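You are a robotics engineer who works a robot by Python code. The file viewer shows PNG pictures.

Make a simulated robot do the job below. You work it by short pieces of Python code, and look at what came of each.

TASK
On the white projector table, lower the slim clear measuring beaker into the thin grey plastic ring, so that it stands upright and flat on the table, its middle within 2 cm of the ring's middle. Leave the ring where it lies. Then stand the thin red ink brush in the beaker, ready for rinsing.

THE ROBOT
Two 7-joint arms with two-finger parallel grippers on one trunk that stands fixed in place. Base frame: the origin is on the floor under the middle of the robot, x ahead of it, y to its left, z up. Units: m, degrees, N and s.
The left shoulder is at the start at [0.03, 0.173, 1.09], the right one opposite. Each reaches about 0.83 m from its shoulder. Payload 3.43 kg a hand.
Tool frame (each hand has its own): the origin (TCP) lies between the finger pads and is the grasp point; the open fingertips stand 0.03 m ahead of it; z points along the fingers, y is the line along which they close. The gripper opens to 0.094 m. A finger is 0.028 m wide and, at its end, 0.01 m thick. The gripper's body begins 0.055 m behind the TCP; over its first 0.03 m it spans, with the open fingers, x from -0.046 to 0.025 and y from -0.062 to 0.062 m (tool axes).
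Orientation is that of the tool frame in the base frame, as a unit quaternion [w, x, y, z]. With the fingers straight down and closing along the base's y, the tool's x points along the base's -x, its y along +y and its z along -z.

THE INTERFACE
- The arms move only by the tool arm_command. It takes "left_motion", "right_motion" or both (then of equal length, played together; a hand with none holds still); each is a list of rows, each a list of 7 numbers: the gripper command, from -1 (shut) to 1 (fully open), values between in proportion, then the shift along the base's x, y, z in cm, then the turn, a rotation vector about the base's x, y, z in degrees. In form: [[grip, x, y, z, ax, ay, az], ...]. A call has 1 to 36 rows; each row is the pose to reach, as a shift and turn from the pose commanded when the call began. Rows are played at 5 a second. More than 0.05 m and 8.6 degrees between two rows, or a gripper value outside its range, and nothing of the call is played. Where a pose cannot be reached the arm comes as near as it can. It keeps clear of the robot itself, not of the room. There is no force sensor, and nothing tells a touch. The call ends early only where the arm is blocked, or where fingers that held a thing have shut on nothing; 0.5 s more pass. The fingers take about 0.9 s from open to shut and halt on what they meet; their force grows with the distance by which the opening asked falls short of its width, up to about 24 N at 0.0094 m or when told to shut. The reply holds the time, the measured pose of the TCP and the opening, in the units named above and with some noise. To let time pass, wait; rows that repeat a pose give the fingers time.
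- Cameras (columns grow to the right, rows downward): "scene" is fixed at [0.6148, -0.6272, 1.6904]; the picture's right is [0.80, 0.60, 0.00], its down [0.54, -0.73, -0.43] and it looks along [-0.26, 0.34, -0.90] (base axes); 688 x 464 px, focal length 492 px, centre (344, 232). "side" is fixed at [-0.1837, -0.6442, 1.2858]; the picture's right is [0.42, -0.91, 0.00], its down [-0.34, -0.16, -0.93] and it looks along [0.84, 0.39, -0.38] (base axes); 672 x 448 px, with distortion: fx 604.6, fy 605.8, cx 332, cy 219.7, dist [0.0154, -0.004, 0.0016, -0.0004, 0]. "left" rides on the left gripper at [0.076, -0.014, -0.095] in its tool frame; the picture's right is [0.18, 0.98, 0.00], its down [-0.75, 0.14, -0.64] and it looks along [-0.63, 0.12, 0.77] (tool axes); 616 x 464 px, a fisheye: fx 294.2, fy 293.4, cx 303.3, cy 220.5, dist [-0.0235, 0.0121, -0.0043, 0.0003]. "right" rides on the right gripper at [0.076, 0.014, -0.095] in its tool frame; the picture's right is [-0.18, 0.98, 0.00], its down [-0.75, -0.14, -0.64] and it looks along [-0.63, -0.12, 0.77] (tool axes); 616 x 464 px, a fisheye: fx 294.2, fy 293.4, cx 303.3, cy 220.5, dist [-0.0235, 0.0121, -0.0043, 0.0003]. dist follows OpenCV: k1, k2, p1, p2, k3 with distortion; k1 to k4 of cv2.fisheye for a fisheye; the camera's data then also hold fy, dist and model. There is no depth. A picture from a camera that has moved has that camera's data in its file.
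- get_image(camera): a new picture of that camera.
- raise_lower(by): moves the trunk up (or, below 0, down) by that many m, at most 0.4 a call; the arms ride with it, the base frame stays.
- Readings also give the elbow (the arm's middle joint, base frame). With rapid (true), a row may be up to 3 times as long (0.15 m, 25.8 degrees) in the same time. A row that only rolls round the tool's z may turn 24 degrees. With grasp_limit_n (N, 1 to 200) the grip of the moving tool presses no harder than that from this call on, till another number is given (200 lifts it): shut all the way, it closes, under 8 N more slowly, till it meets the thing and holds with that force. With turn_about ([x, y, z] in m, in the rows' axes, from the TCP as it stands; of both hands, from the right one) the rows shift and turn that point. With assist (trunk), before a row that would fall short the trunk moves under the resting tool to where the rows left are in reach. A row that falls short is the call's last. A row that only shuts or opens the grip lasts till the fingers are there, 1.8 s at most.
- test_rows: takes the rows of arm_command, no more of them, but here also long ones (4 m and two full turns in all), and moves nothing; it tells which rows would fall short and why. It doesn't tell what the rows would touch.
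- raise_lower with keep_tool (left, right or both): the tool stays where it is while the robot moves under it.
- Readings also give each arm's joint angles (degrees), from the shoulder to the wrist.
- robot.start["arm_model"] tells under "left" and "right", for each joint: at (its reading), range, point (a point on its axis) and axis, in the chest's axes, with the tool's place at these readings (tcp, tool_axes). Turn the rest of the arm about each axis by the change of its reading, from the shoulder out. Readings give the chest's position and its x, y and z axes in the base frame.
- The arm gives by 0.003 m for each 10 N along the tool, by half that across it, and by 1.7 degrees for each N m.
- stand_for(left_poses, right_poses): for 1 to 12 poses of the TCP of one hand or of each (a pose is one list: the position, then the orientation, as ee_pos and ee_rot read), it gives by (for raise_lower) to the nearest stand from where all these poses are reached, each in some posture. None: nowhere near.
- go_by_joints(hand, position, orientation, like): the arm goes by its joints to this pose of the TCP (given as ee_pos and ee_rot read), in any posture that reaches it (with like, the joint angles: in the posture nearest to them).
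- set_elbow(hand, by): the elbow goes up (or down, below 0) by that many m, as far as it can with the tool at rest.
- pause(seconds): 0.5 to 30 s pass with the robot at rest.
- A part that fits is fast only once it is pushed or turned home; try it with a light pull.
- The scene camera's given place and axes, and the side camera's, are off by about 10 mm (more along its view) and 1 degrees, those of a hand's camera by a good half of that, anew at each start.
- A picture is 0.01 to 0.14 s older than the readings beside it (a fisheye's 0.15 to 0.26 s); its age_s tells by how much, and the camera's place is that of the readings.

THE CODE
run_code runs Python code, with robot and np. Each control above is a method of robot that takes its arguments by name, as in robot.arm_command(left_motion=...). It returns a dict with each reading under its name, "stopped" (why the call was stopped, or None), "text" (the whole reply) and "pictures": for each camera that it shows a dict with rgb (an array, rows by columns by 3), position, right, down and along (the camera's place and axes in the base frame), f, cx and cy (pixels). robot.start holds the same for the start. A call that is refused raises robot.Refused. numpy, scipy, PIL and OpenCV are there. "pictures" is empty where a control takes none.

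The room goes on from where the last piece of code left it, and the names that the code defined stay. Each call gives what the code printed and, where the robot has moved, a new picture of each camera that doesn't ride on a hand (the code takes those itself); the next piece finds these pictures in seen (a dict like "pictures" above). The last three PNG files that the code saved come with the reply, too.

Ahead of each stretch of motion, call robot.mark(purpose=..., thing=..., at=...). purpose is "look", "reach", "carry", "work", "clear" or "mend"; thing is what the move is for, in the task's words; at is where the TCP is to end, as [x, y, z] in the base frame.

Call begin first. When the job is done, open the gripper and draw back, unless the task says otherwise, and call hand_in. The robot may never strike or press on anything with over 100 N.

Request:
begin()

```text
The code runs in /workdir/runs/start0.
clock: 0.0
left_ee_pos: [0.4216, -0.0851, 1.1592]
left_ee_rot: [0.0, 0.0, 1.0, 0.0]
left_gripper_width: 0.0939
left_joint angles: [-41.9, 37.2, -2.1, 72.2, -14.0, 83.9, 43.2]
left_elbow: [0.1947, 0.1143, 1.3628]
right_ee_pos: [0.2497, -0.3851, 1.1427]
right_ee_rot: [0.0, 0.0, 1.0, 0.0]
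right_gripper_width: 0.0938
right_joint angles: [26.7, -15.9, 0.0, 113.9, -18.6, 73.6, -22.7]
right_elbow: [-0.0179, -0.2598, 1.4007]
trunk travel left (down, up): [-0.207, 0.203]
chest position: [0.0006, -0.0, 1.0898]
chest axes: [[1.0, 0.0002, 0.0], [-0.0002, 1.0, 0.0], [0.0, 0.0, 1.0]]
at 0 s; pictures: scene, side
```

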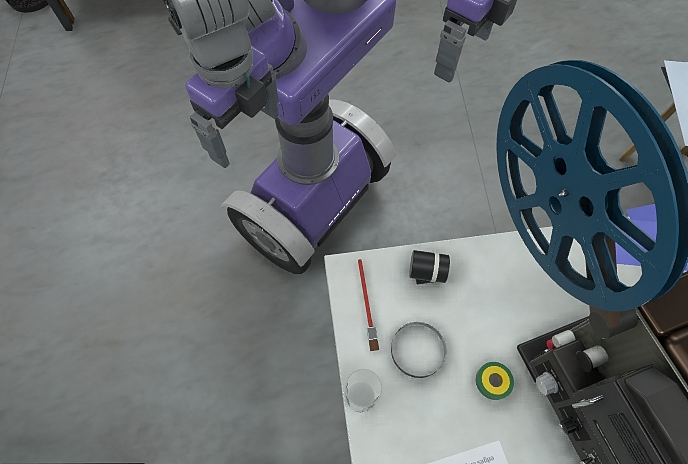

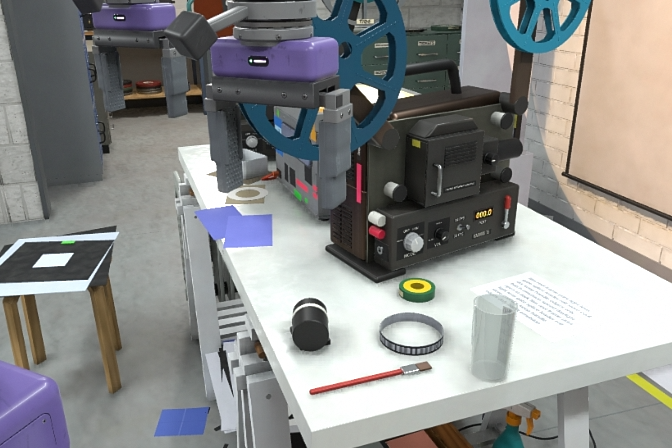

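```python
from PIL import Image
import cv2
print(robot.start.keys())
print(robot.start['arm_model'])
P={}
for c in ['scene','side','left','right']:
    r=robot.get_image(camera=c)
    p=r['pictures'][c]; P[c]=p
    print(c,{k:v for k,v in p.items() if k!='rgb'})
def crop(p,box,s,name):
    im=Image.fromarray(np.asarray(p['rgb']).astype(np.uint8)).crop(box)
    im=im.resize((im.width*s,im.height*s),Image.BICUBIC); im.save(name)
crop(P['scene'],(310,230,530,440),5,'a.png')
crop(P['side'],(280,260,540,420),5,'b.png')
crop(P['right'],(0,0,616,464),2,'c.png')
```

```text
dict_keys(['stopped', 'text', 'clock', 'left_ee_pos', 'left_ee_rot', 'left_gripper_width', 'left_joint angles', 'left_elbow', 'right_ee_pos', 'right_ee_rot', 'right_gripper_width', 'right_joint angles', 'right_elbow', 'trunk travel left (down, up)', 'chest position', 'chest axes', 'pictures', 'arm_model'])
{'left': {'at': [-41.91, 37.23, -2.09, 72.25, -14.03, 83.9, 43.25], 'range': [[-129.0, 129.0], [-84.0, 118.0], [-147.0, 147.0], [2.0, 147.0], [-164.0, 164.0], [-115.0, 115.0], [-172.0, 172.0]], 'point': [[0.03, 0.1192, -0.1485], [0.03, 0.1734, 0.0], [0.0735, 0.1631, 0.0857], [0.197, 0.1149, 0.2718], [0.2746, 0.0538, 0.2959], [0.4212, -0.0841, 0.2745], [0.4212, -0.0841, 0.2045]], 'axis': [[0.0, 0.3429, 0.9394], [0.668, 0.6991, -0.2552], [-0.4503, 0.1066, -0.8865], [0.6459, 0.7244, -0.2409], [-0.7244, 0.6812, 0.106], [0.685, 0.7285, 0.0001], [-0.0002, 0.0001, 1.0]], 'slides': [False, False, False, False, False, False, False], 'tcp': [0.4212, -0.0841, 0.0695], 'tool_axes': [[-1.0, -0.0002, -0.0002], [-0.0002, 1.0, -0.0001], [0.0002, -0.0001, -1.0]]}, 'right': {'at': [26.66, -15.86, 0.03, 113.86, -18.61, 73.56, -22.67], 'range': [[-129.0, 129.0], [-84.0, 118.0], [-147.0, 147.0], [2.0, 147.0], [-164.0, 164.0],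 [-115.0, 115.0], [-172.0, 172.0]], 'point': [[0.03, -0.1192, -0.1485], [0.03, -0.1734, 0.0], [0.0064, -0.1942, 0.0915], [-0.0182, -0.2604, 0.3088], [0.0705, -0.3096, 0.3141], [0.2497, -0.3843, 0.2568], [0.2497, -0.3843, 0.1868]], 'axis': [[0.0, 0.3429, -0.9394], [0.4487, 0.8395, 0.3064], [-0.2442, -0.2147, 0.9457], [0.4482, 0.8398, 0.3064], [0.8852, -0.3692, -0.283], [0.385, 0.9229, 0.0003], [0.0002, 0.0003, -1.0]], 'slides': [False, False, False, False, False, False, False], 'tcp': [0.2497, -0.3843, 0.0518], 'tool_axes': [[-1.0, -0.0004, -0.0002], [-0.0004, 1.0, 0.0003], [0.0002, 0.0003, -1.0]]}}
scene {'position': array([ 0.6148, -0.6272,  1.6904]), 'right': array([0.8028, 0.5963, 0.    ]), 'down': array([ 0.5388, -0.7253, -0.4285]), 'along': array([-0.2555,  0.344 , -0.9035]), 'f': 492.1, 'cx': 344.0, 'cy': 232.0, 'age_s': 0.104}
side {'position': array([-0.1837, -0.6442,  1.2858]), 'right': array([ 0.4248, -0.9053,  0.    ]), 'down': array([-0.3419, -0.1604, -0.926 ]), 'along': array([ 0.8383,  0.3933, -0.3776]), 'f': 604.6, 'cx': 332.0, 'cy': 219.7, 'fy': 605.8, 'dist': array([ 0.0154, -0.004 ,  0.0016, -0.0004,  0.    ]), 'model': 'radial', 'age_s': 0.095}
left {'position': array([ 0.344 , -0.0981,  1.2555]), 'right': array([-0.1852,  0.9827, -0.    ]), 'down': array([0.7532, 0.1419, 0.6423]), 'along': array([ 0.6312,  0.1189, -0.7664]), 'f': 294.2, 'cx': 303.3, 'cy': 220.5, 'fy': 293.4, 'dist': array([-0.0235,  0.0121, -0.0043,  0.0003]), 'model': 'fisheye', 'age_s': 0.237}
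right {'position': array([ 0.1724, -0.3692,  1.2384]), 'right': array([1.839e-01, 9.829e-01, 7.000e-04]), 'down': array([ 0.7541, -0.1416,  0.6412]), 'along': array([ 0.6305, -0.1174, -0.7673]), 'f': 294.2, 'cx': 303.3, 'cy': 220.5, 'fy': 293.4, 'dist': array([-0.0235,  0.0121, -0.0043,  0.0003]), 'model': 'fisheye', 'age_s': 0.195}
at 0 s; pictures: a.png, b.png, c.png
```

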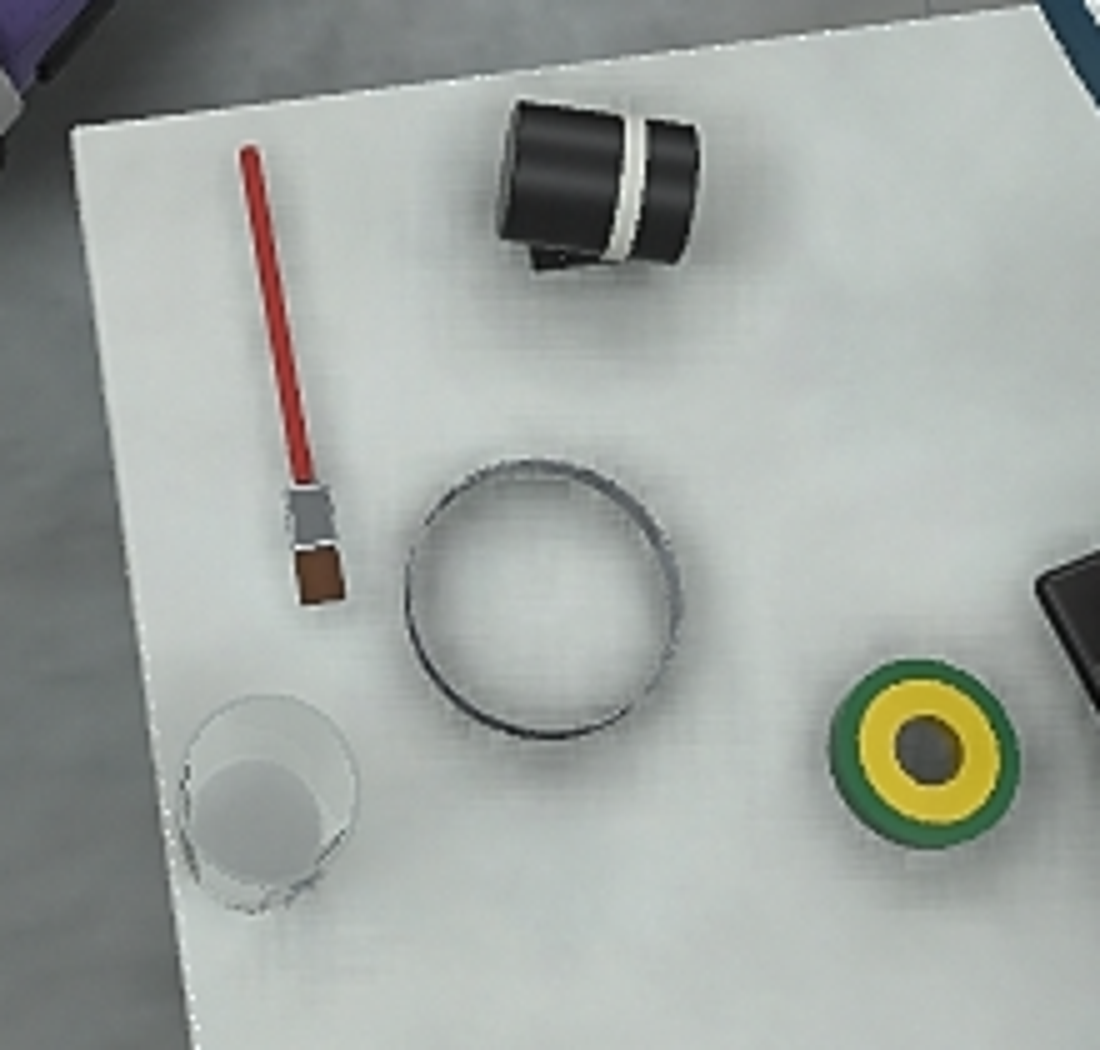

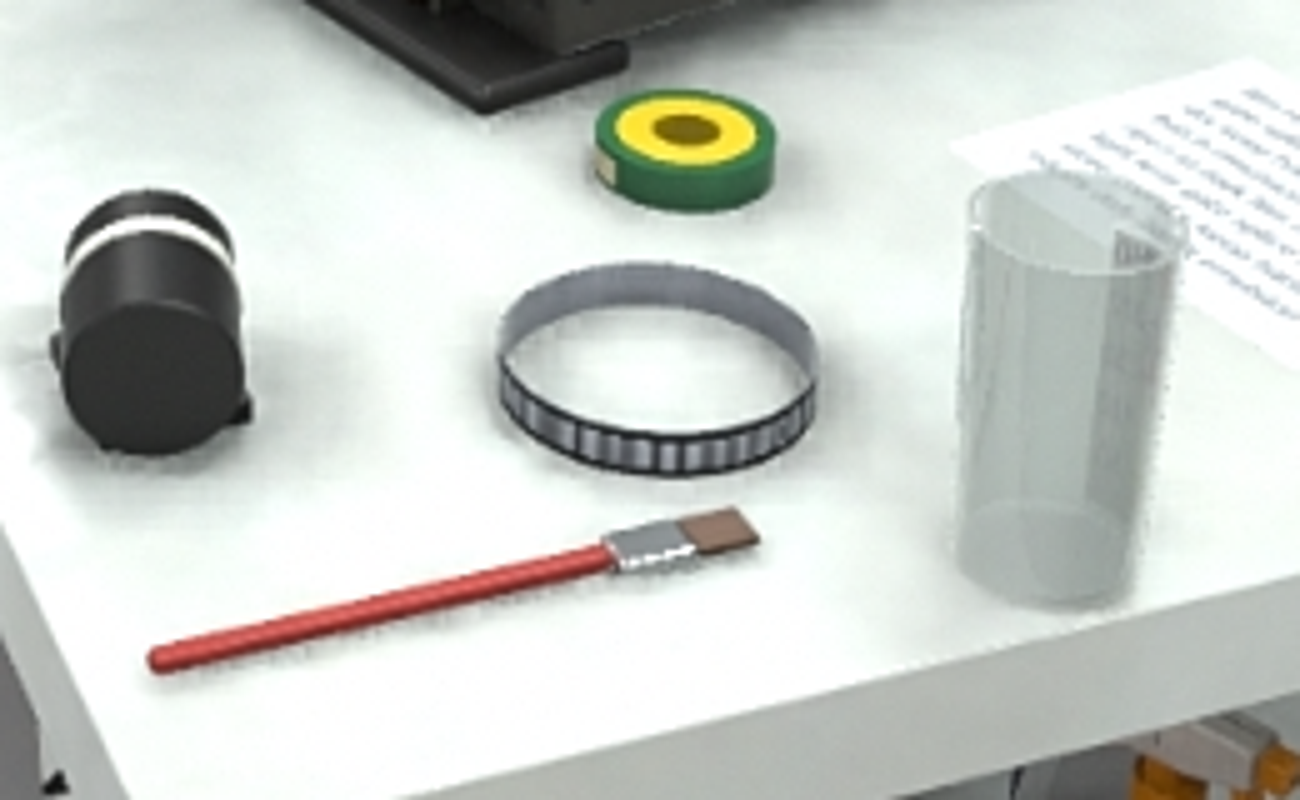

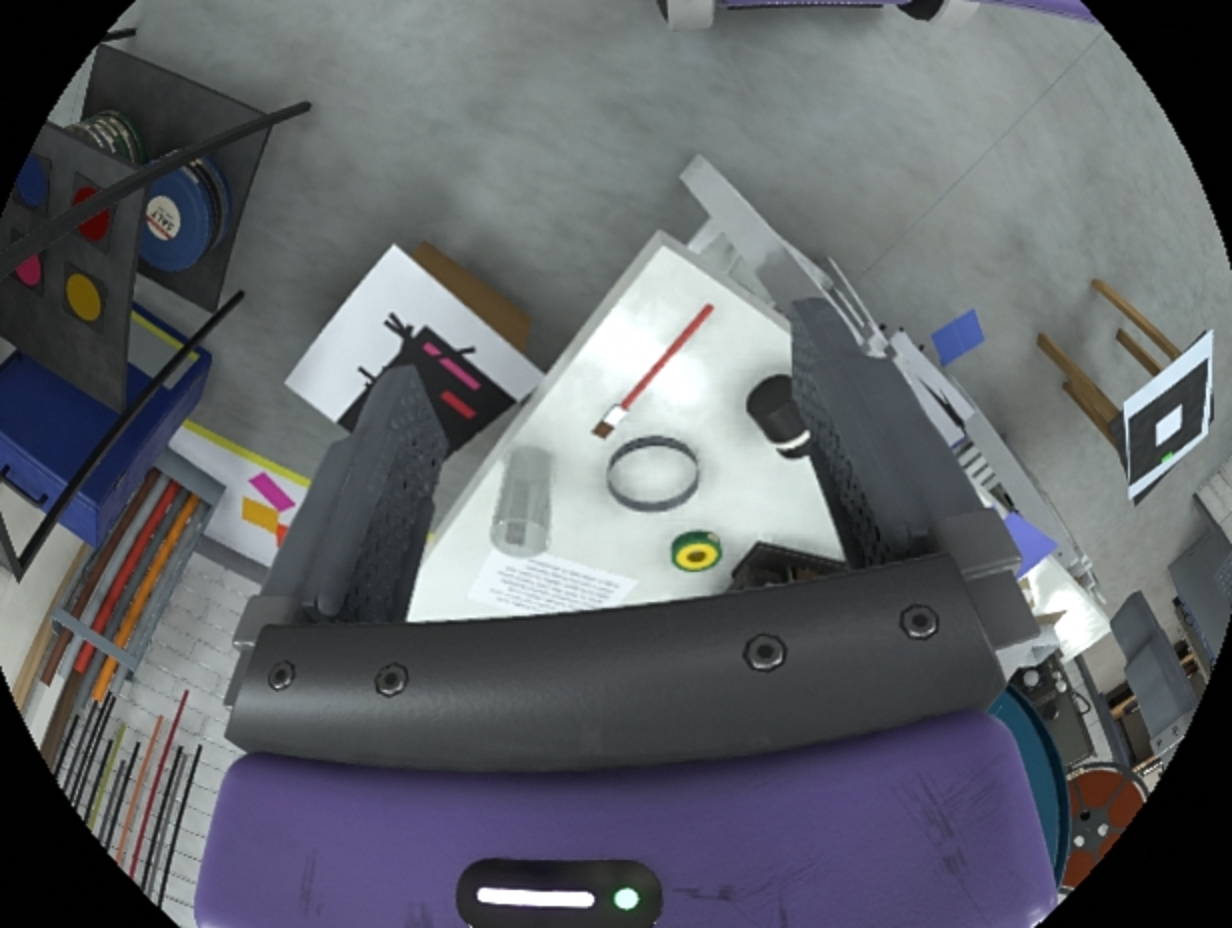

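```python
from scipy.spatial.transform import Rotation as R
from scipy.optimize import least_squares
np.set_printoptions(precision=4,suppress=True)
def K(p): return np.array([[p['f'],0,p['cx']],[0,p.get('fy',p['f']),p['cy']],[0,0,1.]])
def Rc(p): return np.array([p['right'],p['down'],p['along']]).T
def ray(p,uv):
    uv=np.array(uv,float).reshape(1,1,2)
    if p.get('model')=='fisheye': n=cv2.fisheye.undistortPoints(uv,K(p),np.array(p['dist'])).ravel()
    elif 'dist' in p: n=cv2.undistortPoints(uv,K(p),np.array(p['dist'])).ravel()
    else: n=cv2.undistortPoints(uv,K(p),None).ravel()
    d=Rc(p)@np.array([n[0],n[1],1]); return np.array(p['position']),d/np.linalg.norm(d)
def proj(p,X):
    X=np.atleast_2d(X).astype(float); c=(X-p['position'])@Rc(p)
    if p.get('model')=='fisheye':
        r=np.hypot(c[:,0],c[:,1]); th=np.arctan2(r,c[:,2]); k=p['dist']
        td=th*(1+k[0]*th**2+k[1]*th**4+k[2]*th**6+k[3]*th**8)
        return np.c_[p['f']*td*c[:,0]/r+p['cx'],p['fy']*td*c[:,1]/r+p['cy']]
    return cv2.projectPoints(c.reshape(-1,1,3),np.zeros(3),np.zeros(3),K(p),np.array(p.get('dist',np.zeros(5))))[0].reshape(-1,2)
def tri(obs):
    A=np.zeros((3,3));b=np.zeros(3);rs=[ray(p,uv) for p,uv in obs]
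    for o,d in rs:
        M=np.eye(3)-np.outer(d,d);A+=M;b+=M@o
    X=np.linalg.solve(A,b)
    return X,np.array([np.linalg.norm(np.cross(X-o,d)) for o,d in rs])
def onz(p,uv,z):
    o,d=ray(p,uv); return o+d*(z-o[2])/d[2]
sc=lambda u,v:(310+u/5-.5,230+v/5-.5)
sd=lambda u,v:(280+u/5-.5,260+v/5-.5)
rt=lambda u,v:(u/2-.5,v/2-.5)
pts={'corner':(sc(73,128),(311,431.5),rt(663,247)),
'hend':(sc(249,148),sd(152,660),rt(711,306)),
'ferr':(sc(303,484),sd(612,556),rt(624,407)),
'btip':(sc(324,602),sd(748,524),rt(599,435)),
'ringtop':(sc(543,598),sd(659,348),rt(653,477)),
'tape':(sc(928,750),sd(686,129),rt(697,555)),
'beakbot':(sc(255,820),sd(1045,552),rt(529,468)),
'beaktop':(sc(270,790),sd(1077,222),rt(521,532)),
}
for k,v in pts.items():
    print(k,*tri(list(zip([P['scene'],P['side'],P['right']],v))), '| 2cam',*tri(list(zip([P['scene'],P['side']],v))))
crop(P['left'],(0,0,616,464),2,'c.png')
crop(P['right'],(220,100,440,320),5,'a.png')
crop(P['side'],(0,0,672,448),2,'b.png')
```

```text
corner [ 0.3546 -0.353   0.7586] [0.0139 0.0122 0.0055] | 2cam [ 0.3521 -0.351   0.7555] [0.0127 0.0127]
hend [ 0.418  -0.3185  0.7628] [0.0136 0.0122 0.0043] | 2cam [ 0.4163 -0.3167  0.76  ] [0.0127 0.0127]
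ferr [ 0.5148 -0.4167  0.7632] [0.0121 0.0126 0.0048] | 2cam [ 0.513  -0.4161  0.7599] [0.012 0.012]
btip [ 0.5464 -0.4481  0.7628] [0.0117 0.012  0.0046] | 2cam [ 0.5449 -0.4473  0.7592] [0.0115 0.0115]
ringtop [ 0.6107 -0.3999  0.7711] [0.0113 0.0109 0.0031] | 2cam [ 0.6103 -0.3989  0.7682] [0.0109 0.0109]
tape [ 0.7521 -0.3633  0.7729] [0.0112 0.0118 0.0042] | 2cam [ 0.752  -0.3622  0.7687] [0.0112 0.0112]
beakbot [ 0.5711 -0.5289  0.7656] [0.0134 0.0137 0.0083] | 2cam [ 0.5693 -0.5272  0.758 ] [0.0125 0.0125]
beaktop [ 0.5731 -0.528   0.8654] [0.0106 0.01   0.0016] | 2cam [ 0.573  -0.5274  0.8638] [0.0103 0.0103]
at 0 s; pictures: c.png, a.png, b.png
```

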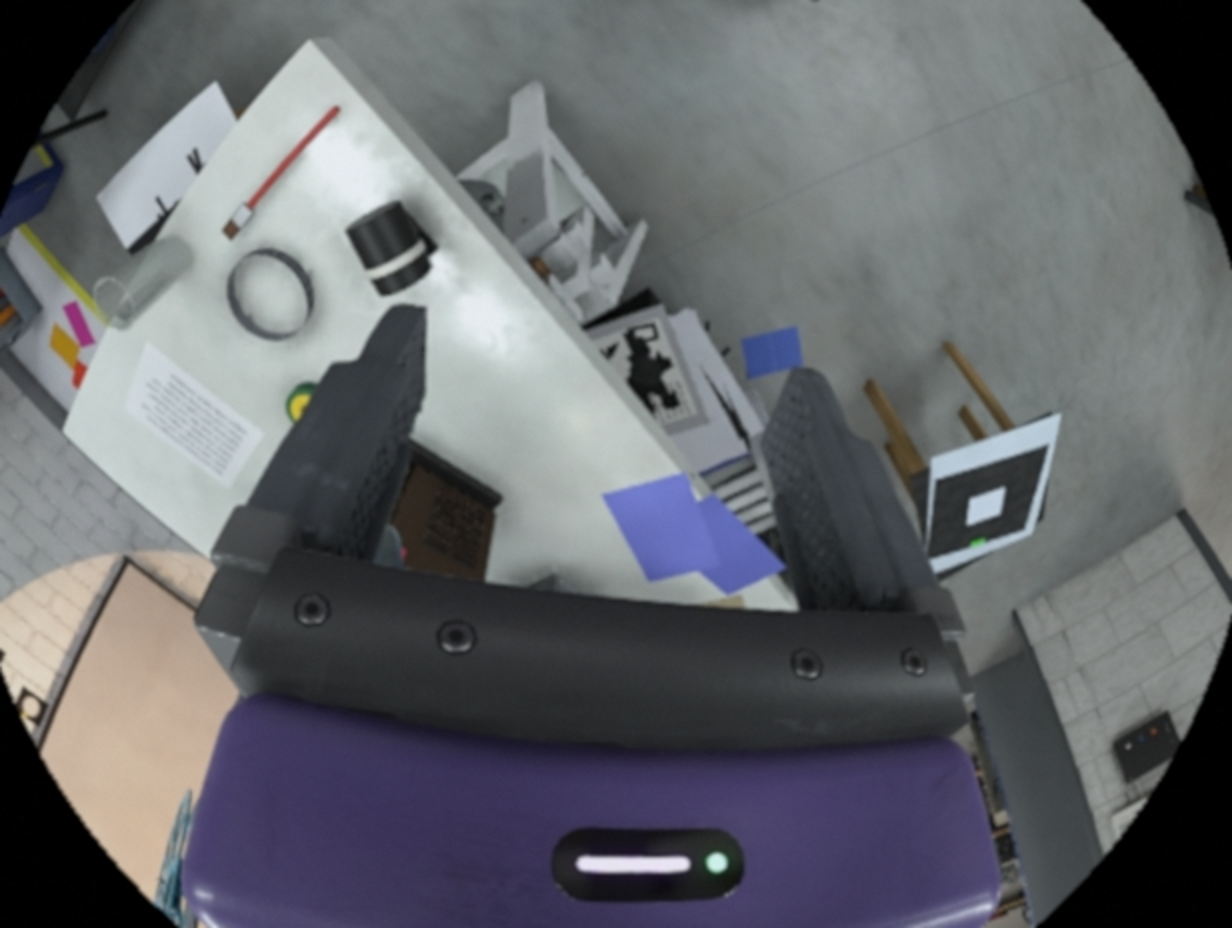

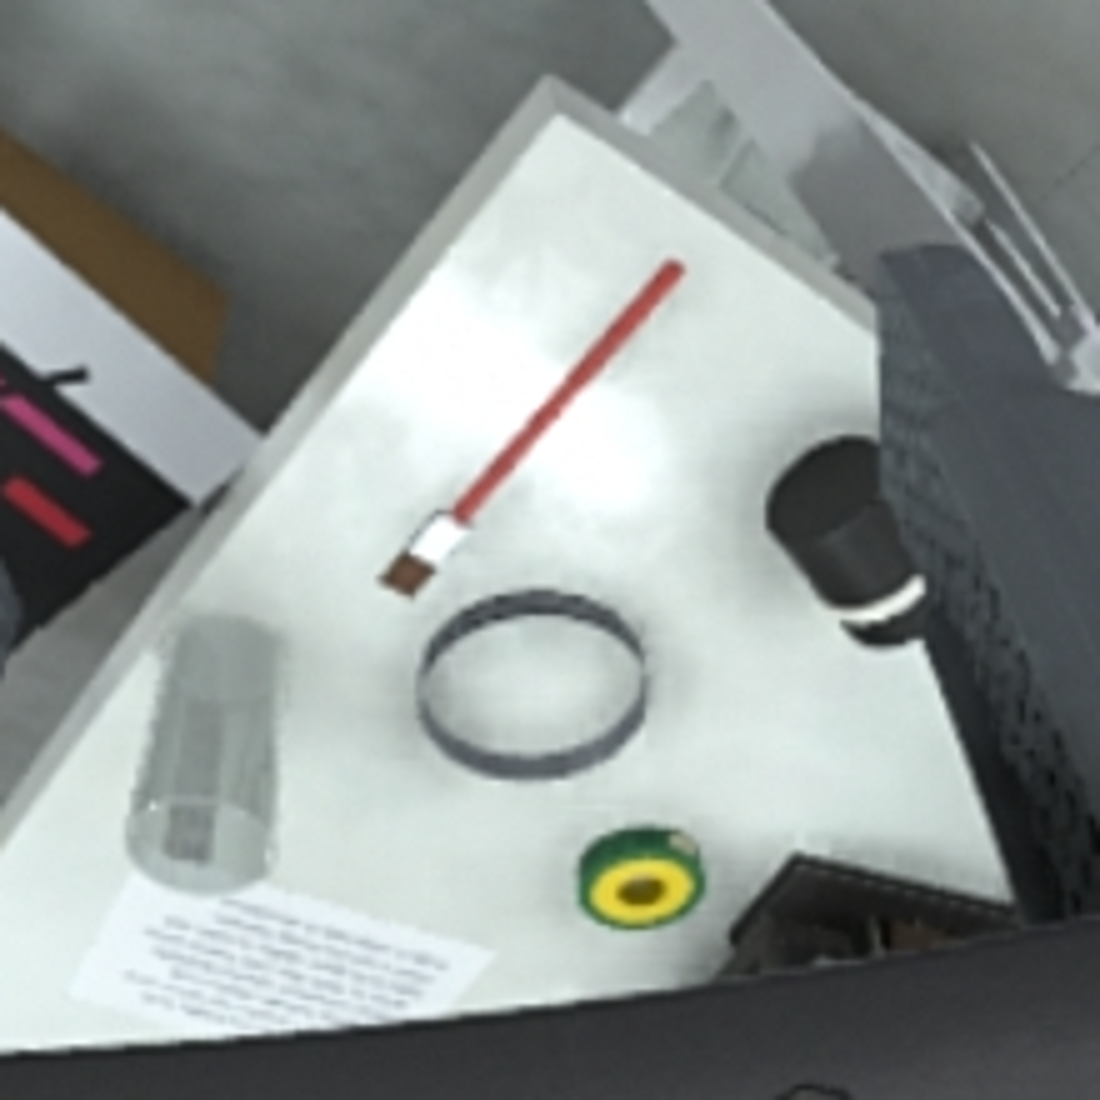

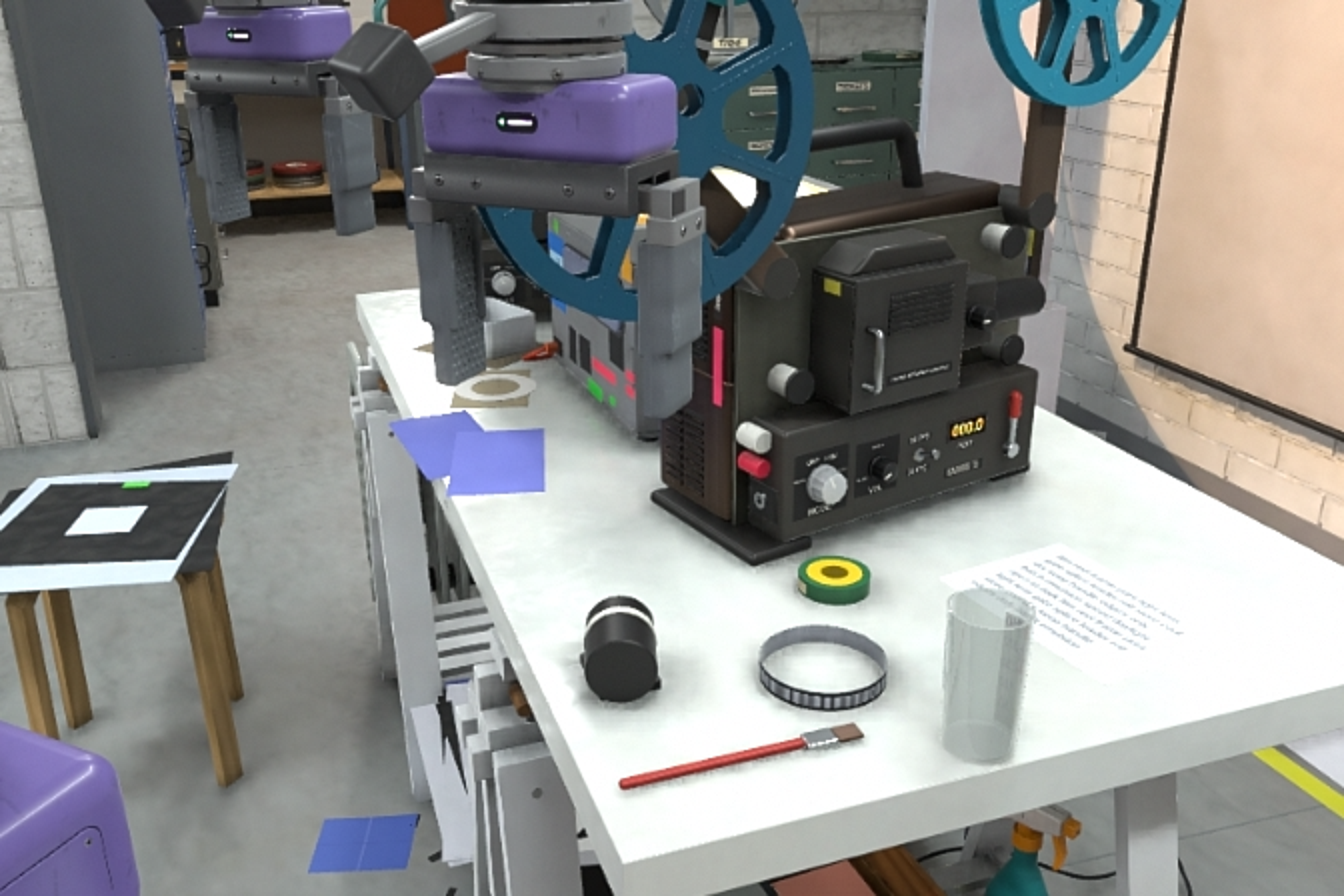

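```python
def multi(items,name):
    ims=[]
    for p,box,s in items:
        im=Image.fromarray(np.asarray(p['rgb']).astype(np.uint8)).crop(box); ims.append(im.resize((im.width*s,im.height*s),Image.BICUBIC))
    W=sum(i.width for i in ims);H=max(i.height for i in ims);o=Image.new('RGB',(W,H));x=0
    for i in ims:o.paste(i,(x,0));x+=i.width
    o.save(name)
multi([(P['scene'],(170,70,270,180),6),(P['scene'],(420,0,520,110),6)],'a.png')
crop(P['side'],(90,60,370,230),5,'b.png')
crop(P['left'],(20,10,260,260),5,'c.png')
```

```text
at 0 s; pictures: a.png, b.png, c.png
```

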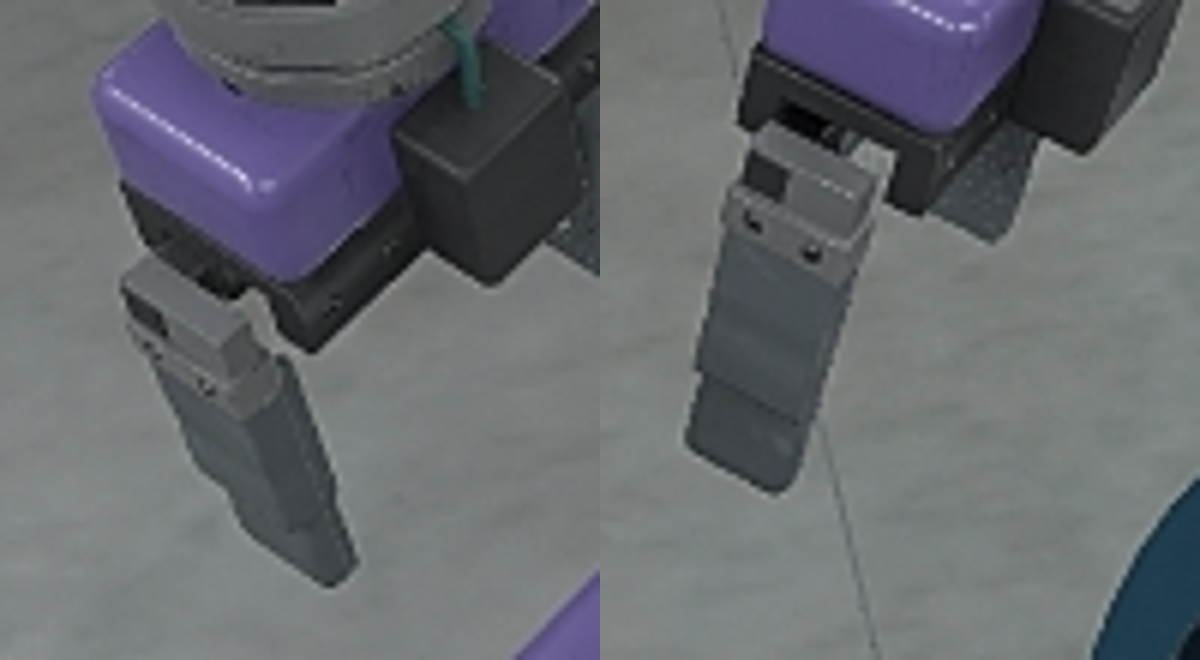

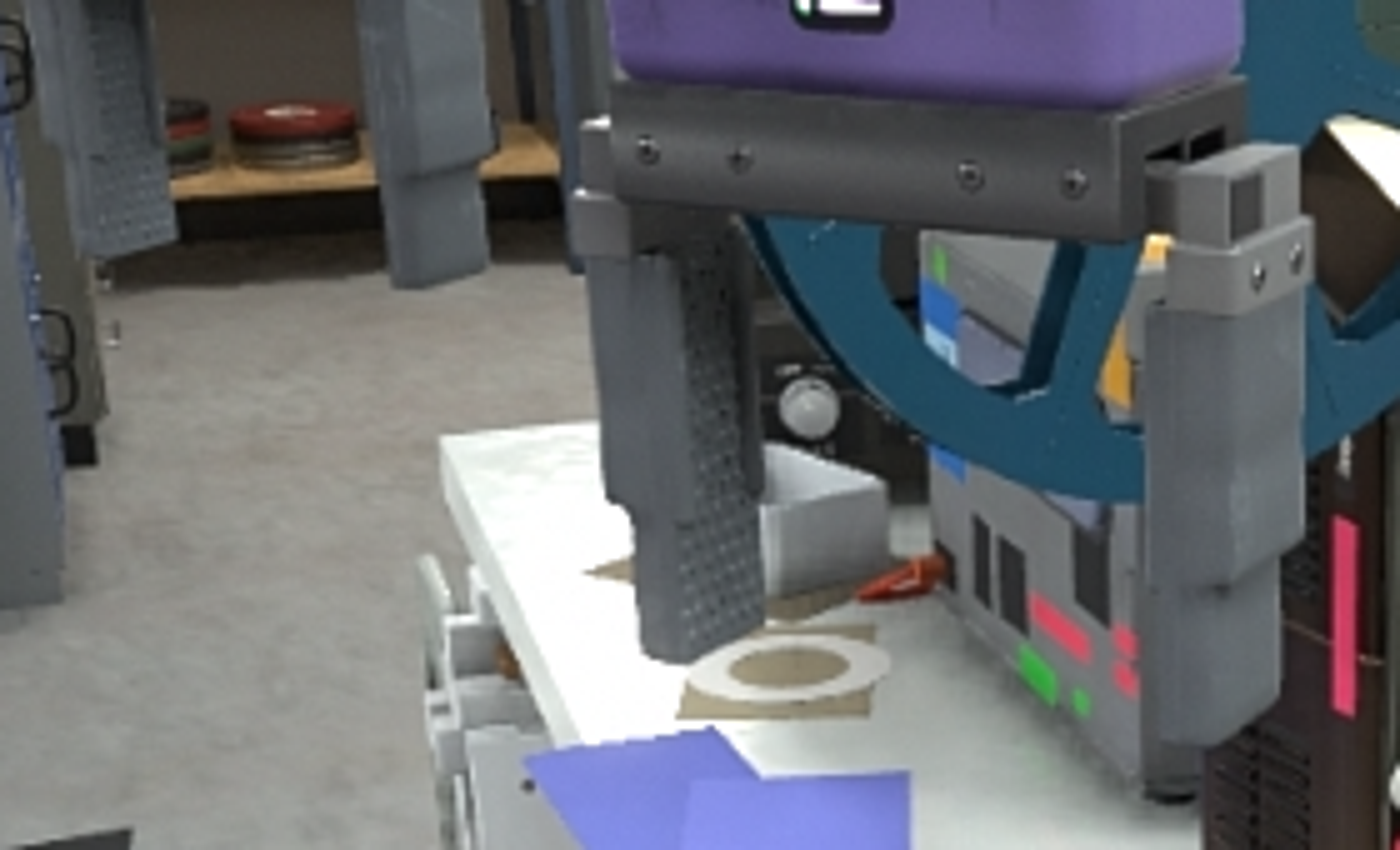

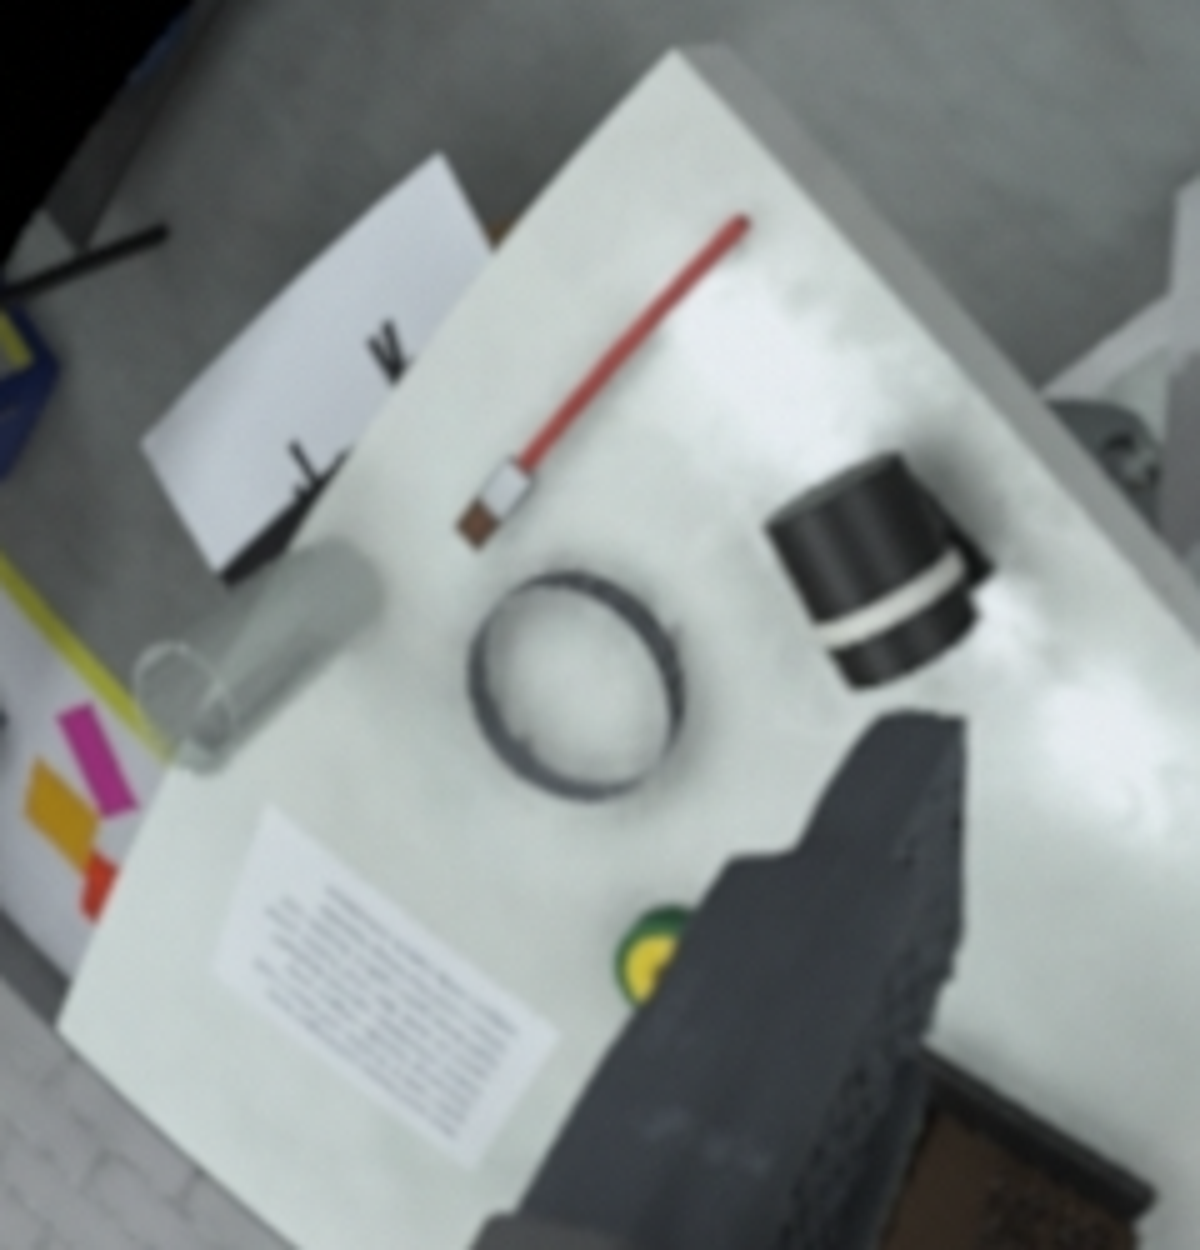

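```python
def cp(o,s): return lambda u,v:(o[0]+u/s-.5,o[1]+v/s-.5)
lf=cp((20,10),5); r5=cp((220,100),5); s1=cp((170,70),6); s2=cp((420,0),6); d1=cp((90,60),5)
S=robot.start
def qR(q): return R.from_quat([q[1],q[2],q[3],q[0]])
def Rq(r):
    q=r.as_quat(); return [float(q[3]),float(q[0]),float(q[1]),float(q[2])]
def tool(r,h,v): return np.array(r[h+'_ee_pos'])+qR(r[h+'_ee_rot']).apply(v)
for c in P: P[c]['cam']=c
OBS=[] # (pic, name or xyz, uv, sigma)
def add(p,n,uv,s=0.7): OBS.append((p,n,np.array(uv,float),s))
for k,v in pts.items():
    s=2 if k.startswith('beak') else 0.7
    add(P['scene'],k,v[0],s); add(P['side'],k,v[1],s)
for k,v in dict(corner=(559,112),hend=(677,263),ferr=(459,519),btip=(395,589),ringtop=(532,694),tape=(642,888),beaktop=(200,843),paper1=(496,953)).items(): add(P['right'],k,r5(*v),1.5 if k.startswith('beak') else .7)
for k,v in dict(corner=(676,50),hend=(745,218),ferr=(524,466),btip=(466,538),ringtop=(570,693),beaktop=(182,705),paper1=(560,1035)).items(): add(P['left'],k,lf(*v),2 if k.startswith('beak') else .8)
add(P['side'],'paper1',sd(948,146));add(P['scene'],'paper1',(499.5,440.5),1)
add(P['left'],'blue1',rt(603,495),1);add(P['side'],'blue1',rt(449,494),1)
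add(P['left'],'blue2',rt(650,581),1);add(P['side'],'blue2',rt(545,491),1)
# tool coords: x tool = -x base
add(P['scene'],tool(S,'right',[-.014,-.057,.03]),s1(335,592),1.2)
add(P['scene'],tool(S,'right',[-.014,-.047,.03]),s1(360,566),1.2)
add(P['scene'],tool(S,'left',[.014,-.057,.03]),s2(83,447),1.2)
add(P['scene'],tool(S,'left',[-.014,-.057,.03]),s2(188,498),1.2)
for h,L in dict(right=[((.014,.057),(643,655)),((.014,.047),(687,664)),((-.014,.047),(766,625)),((.014,-.057),(1208,748)),((-.014,-.057),(1281,702))],
   left=[((.014,.047),(103,260)),((-.014,.047),(177,240)),((.014,-.047),(393,286)),((-.014,-.057),(490,270))]).items():
    for xy,uv in L: add(P['side'],tool(S,h,[*xy,.03]),d1(*uv),1.5)
add(P['right'],tool(S,'right',[.014,-.047,.03]),rt(414,365),3)
add(P['right'],tool(S,'right',[.014,.047,.03]),rt(793,299),3)
add(P['left'],tool(S,'left',[.014,-.047,.03]),rt(426,306),3)
add(P['left'],tool(S,'left',[.014,.047,.03]),rt(793,368),3)
CAMS=['scene','side','left','right']; COR={c:np.zeros(6) for c in CAMS}
def fix(p,e=None):
    e=COR[p['cam']] if e is None else e
    q=dict(p); M=Rc(p); q['position']=np.array(p['position'])+M@e[:3]; M=M@R.from_rotvec(e[3:]).as_matrix()
    q['right'],q['down'],q['along']=M.T; return q
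FLAT={'corner':0,'paper1':0.0003,'blue1':0.0005,'blue2':0.0005}
def BA(verbose=True):
    names=sorted({n for _,n,_,_ in OBS if isinstance(n,str)})
    X0=[tri([(fix(p),uv) for p,n,uv,_ in OBS if isinstance(n,str) and n==k])[0] for k in names]
    def f(x):
        E=dict(zip(CAMS,x[:24].reshape(4,6))); X=dict(zip(names,x[25:].reshape(-1,3))); r=[]
        for p,n,uv,s in OBS: r+=list((proj(fix(p,E[p['cam']]),X[n] if isinstance(n,str) else n)[0]-uv)/s)
        for c in CAMS:
            k=1 if c in('scene','side') else .55
            r+=list(E[c]/(k*np.array([.007,.007,.012,.012,.012,.012])))
        for n,h in FLAT.items(): r.append((X[n][2]-h-x[24])/.0005)
        return np.array(r)
    o=least_squares(f,np.r_[np.concatenate([COR[c] for c in CAMS]),.76,np.ravel(X0)],loss='soft_l1',f_scale=2,x_scale=.01)
    sdv=np.sqrt(np.diag(np.linalg.inv(o.jac.T@o.jac)))
    for i,c in enumerate(CAMS): COR[c]=o.x[6*i:6*i+6]; print(c,COR[c][:3],np.degrees(COR[c][3:]))
    print('table',o.x[24],sdv[24]); X=dict(zip(names,o.x[25:].reshape(-1,3)))
    for i,n in enumerate(names): print(n,X[n],sdv[25+3*i:28+3*i])
    for i,(p,n,uv,s) in enumerate(OBS):
        e=o.fun[2*i:2*i+2]
        if np.abs(e).max()>1.5: print('res',p['cam'],n,e*s)
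    return X,o.x[24]
X,ZT=BA()
```

```text
scene [-0.0059  0.0049  0.0018] [-0.4155 -0.1275 -0.4346]
side [-0.0026 -0.0002 -0.0018] [ 0.7348 -0.2418  0.3615]
left [ 0.0004 -0.0032 -0.0032] [ 0.6999 -0.3824 -0.4976]
right [-0.0015 -0.0035 -0.0002] [-0.1378  0.0467  0.0639]
table 0.7626631405225531 0.0030077282217943393
beakbot [ 0.5707 -0.5294  0.7658] [0.0042 0.003  0.0049]
beaktop [ 0.5729 -0.53    0.8717] [0.0031 0.0023 0.0034]
blue1 [0.7989 0.0407 0.7632] [0.0107 0.0293 0.0031]
blue2 [0.9667 0.0678 0.763 ] [0.0086 0.0056 0.003 ]
btip [ 0.5455 -0.4499  0.7678] [0.0024 0.0017 0.003 ]
corner [ 0.3534 -0.3554  0.7627] [0.0018 0.0015 0.003 ]
ferr [ 0.514  -0.4186  0.7679] [0.0023 0.0016 0.0029]
hend [ 0.4159 -0.3215  0.7687] [0.0019 0.0015 0.0028]
paper1 [ 0.8083 -0.4462  0.763 ] [0.0039 0.0022 0.0031]
ringtop [ 0.6091 -0.4014  0.7766] [0.0026 0.0017 0.0031]
tape [ 0.7486 -0.3653  0.7806] [0.0034 0.002  0.0034]
res left blue1 [26.2209 -1.6534]
res side blue1 [17.0593 -0.4386]
res left blue2 [-2.6282 -0.68  ]
res side blue2 [ -1.6737 -26.8512]
at 0 s; pictures: none, as the robot has not moved
```

```python
OBS[:]=[o for o in OBS if not(isinstance(o[1],str) and o[1].startswith('blue') and o[0]['cam']=='side')]
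add(P['side'],'blue1',rt(545,491),1);add(P['side'],'blue2',rt(543,428),1)
X,ZT=BA()
F={c:fix(P[c]) for c in P}
def circ(c,r,z,n=48):
    a=np.linspace(0,2*np.pi,n); return np.c_[c[0]+r*np.cos(a),c[1]+r*np.sin(a),np.full(n,z)]
def overlay(p,box,s,curves,name=None):
    im=Image.fromarray(np.asarray(p['rgb']).astype(np.uint8)).crop(box); im=np.array(im.resize((im.width*s,im.height*s),Image.BICUBIC))
    for c in curves:
        for u in (proj(p,c)+.5-box[:2])*s: cv2.circle(im,(int(round(u[0])),int(round(u[1]))),2,(255,0,255),-1)
    Image.fromarray(im).save(name)
d=lambda c,a,b,z: np.linalg.norm(onz(F[c],a,z)-onz(F[c],b,z))
print('ring',d('scene',sc(405,598),sc(682,598),.777),'beaker top',d('scene',sc(180,790),sc(360,790),.872),d('side',sd(968,215),sd(1186,229),.872),'bot',d('side',sd(957,548),sd(1135,558),.764))
print('handle',d('scene',sc(265,320),sc(288,316),.768),'bristle',d('scene',sc(301,604),sc(346,599),.768))
hub=tri([(F['scene'],(564,193)),(F['side'],rt(688,100))]);print('hub',hub)
cur=[circ(X['ringtop'],.051,.7766),circ(X['ringtop'],.051,ZT),circ(X['beaktop'],.029,.8717),circ(X['beaktop'],.026,ZT)]
overlay(F['scene'],(330,300,470,430),8,cur,'a.png');overlay(F['side'],(360,280,540,400),7,cur,'b.png');overlay(F['right'],(230,200,370,300),8,cur,'c.png')
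```

```text
scene [-0.0077  0.0031  0.0009] [-0.5872  0.0167 -0.3915]
side [-0.0017 -0.0042 -0.0038] [ 0.3493 -0.3145  0.3369]
left [-0.0004 -0.0039 -0.0049] [ 0.2323 -0.2874  0.0066]
right [-0.0015 -0.0033  0.0001] [0.0213 0.0458 0.0994]
table 0.7589257311374471 0.0029221660079203353
beakbot [ 0.5716 -0.5301  0.7623] [0.0041 0.003  0.005 ]
beaktop [ 0.5733 -0.5306  0.8693] [0.0031 0.0023 0.0034]
blue1 [ 0.8273 -0.0171  0.7594] [0.0049 0.0032 0.003 ]
blue2 [0.9856 0.0789 0.7594] [0.0068 0.0041 0.003 ]
btip [ 0.5465 -0.4502  0.7641] [0.0023 0.0017 0.0029]
corner [ 0.3538 -0.3548  0.7589] [0.0017 0.0015 0.0029]
ferr [ 0.5149 -0.4187  0.7641] [0.0022 0.0016 0.0029]
hend [ 0.4167 -0.3208  0.7647] [0.0019 0.0015 0.0027]
paper1 [ 0.8104 -0.4467  0.7592] [0.0038 0.0022 0.003 ]
ringtop [ 0.6105 -0.4014  0.773 ] [0.0025 0.0017 0.003 ]
tape [ 0.751  -0.3648  0.7756] [0.0033 0.002  0.0033]
ring 0.10191347229682321 beaker top 0.05741534582271981 0.05841570349630985 bot 0.05021643466519648
handle 0.009140172182995577 bristle 0.01684980260158083
hub (array([ 0.6473, -0.2638,  1.1948]), array([0.0039, 0.0039]))
at 0 s; pictures: a.png, b.png, c.png
```

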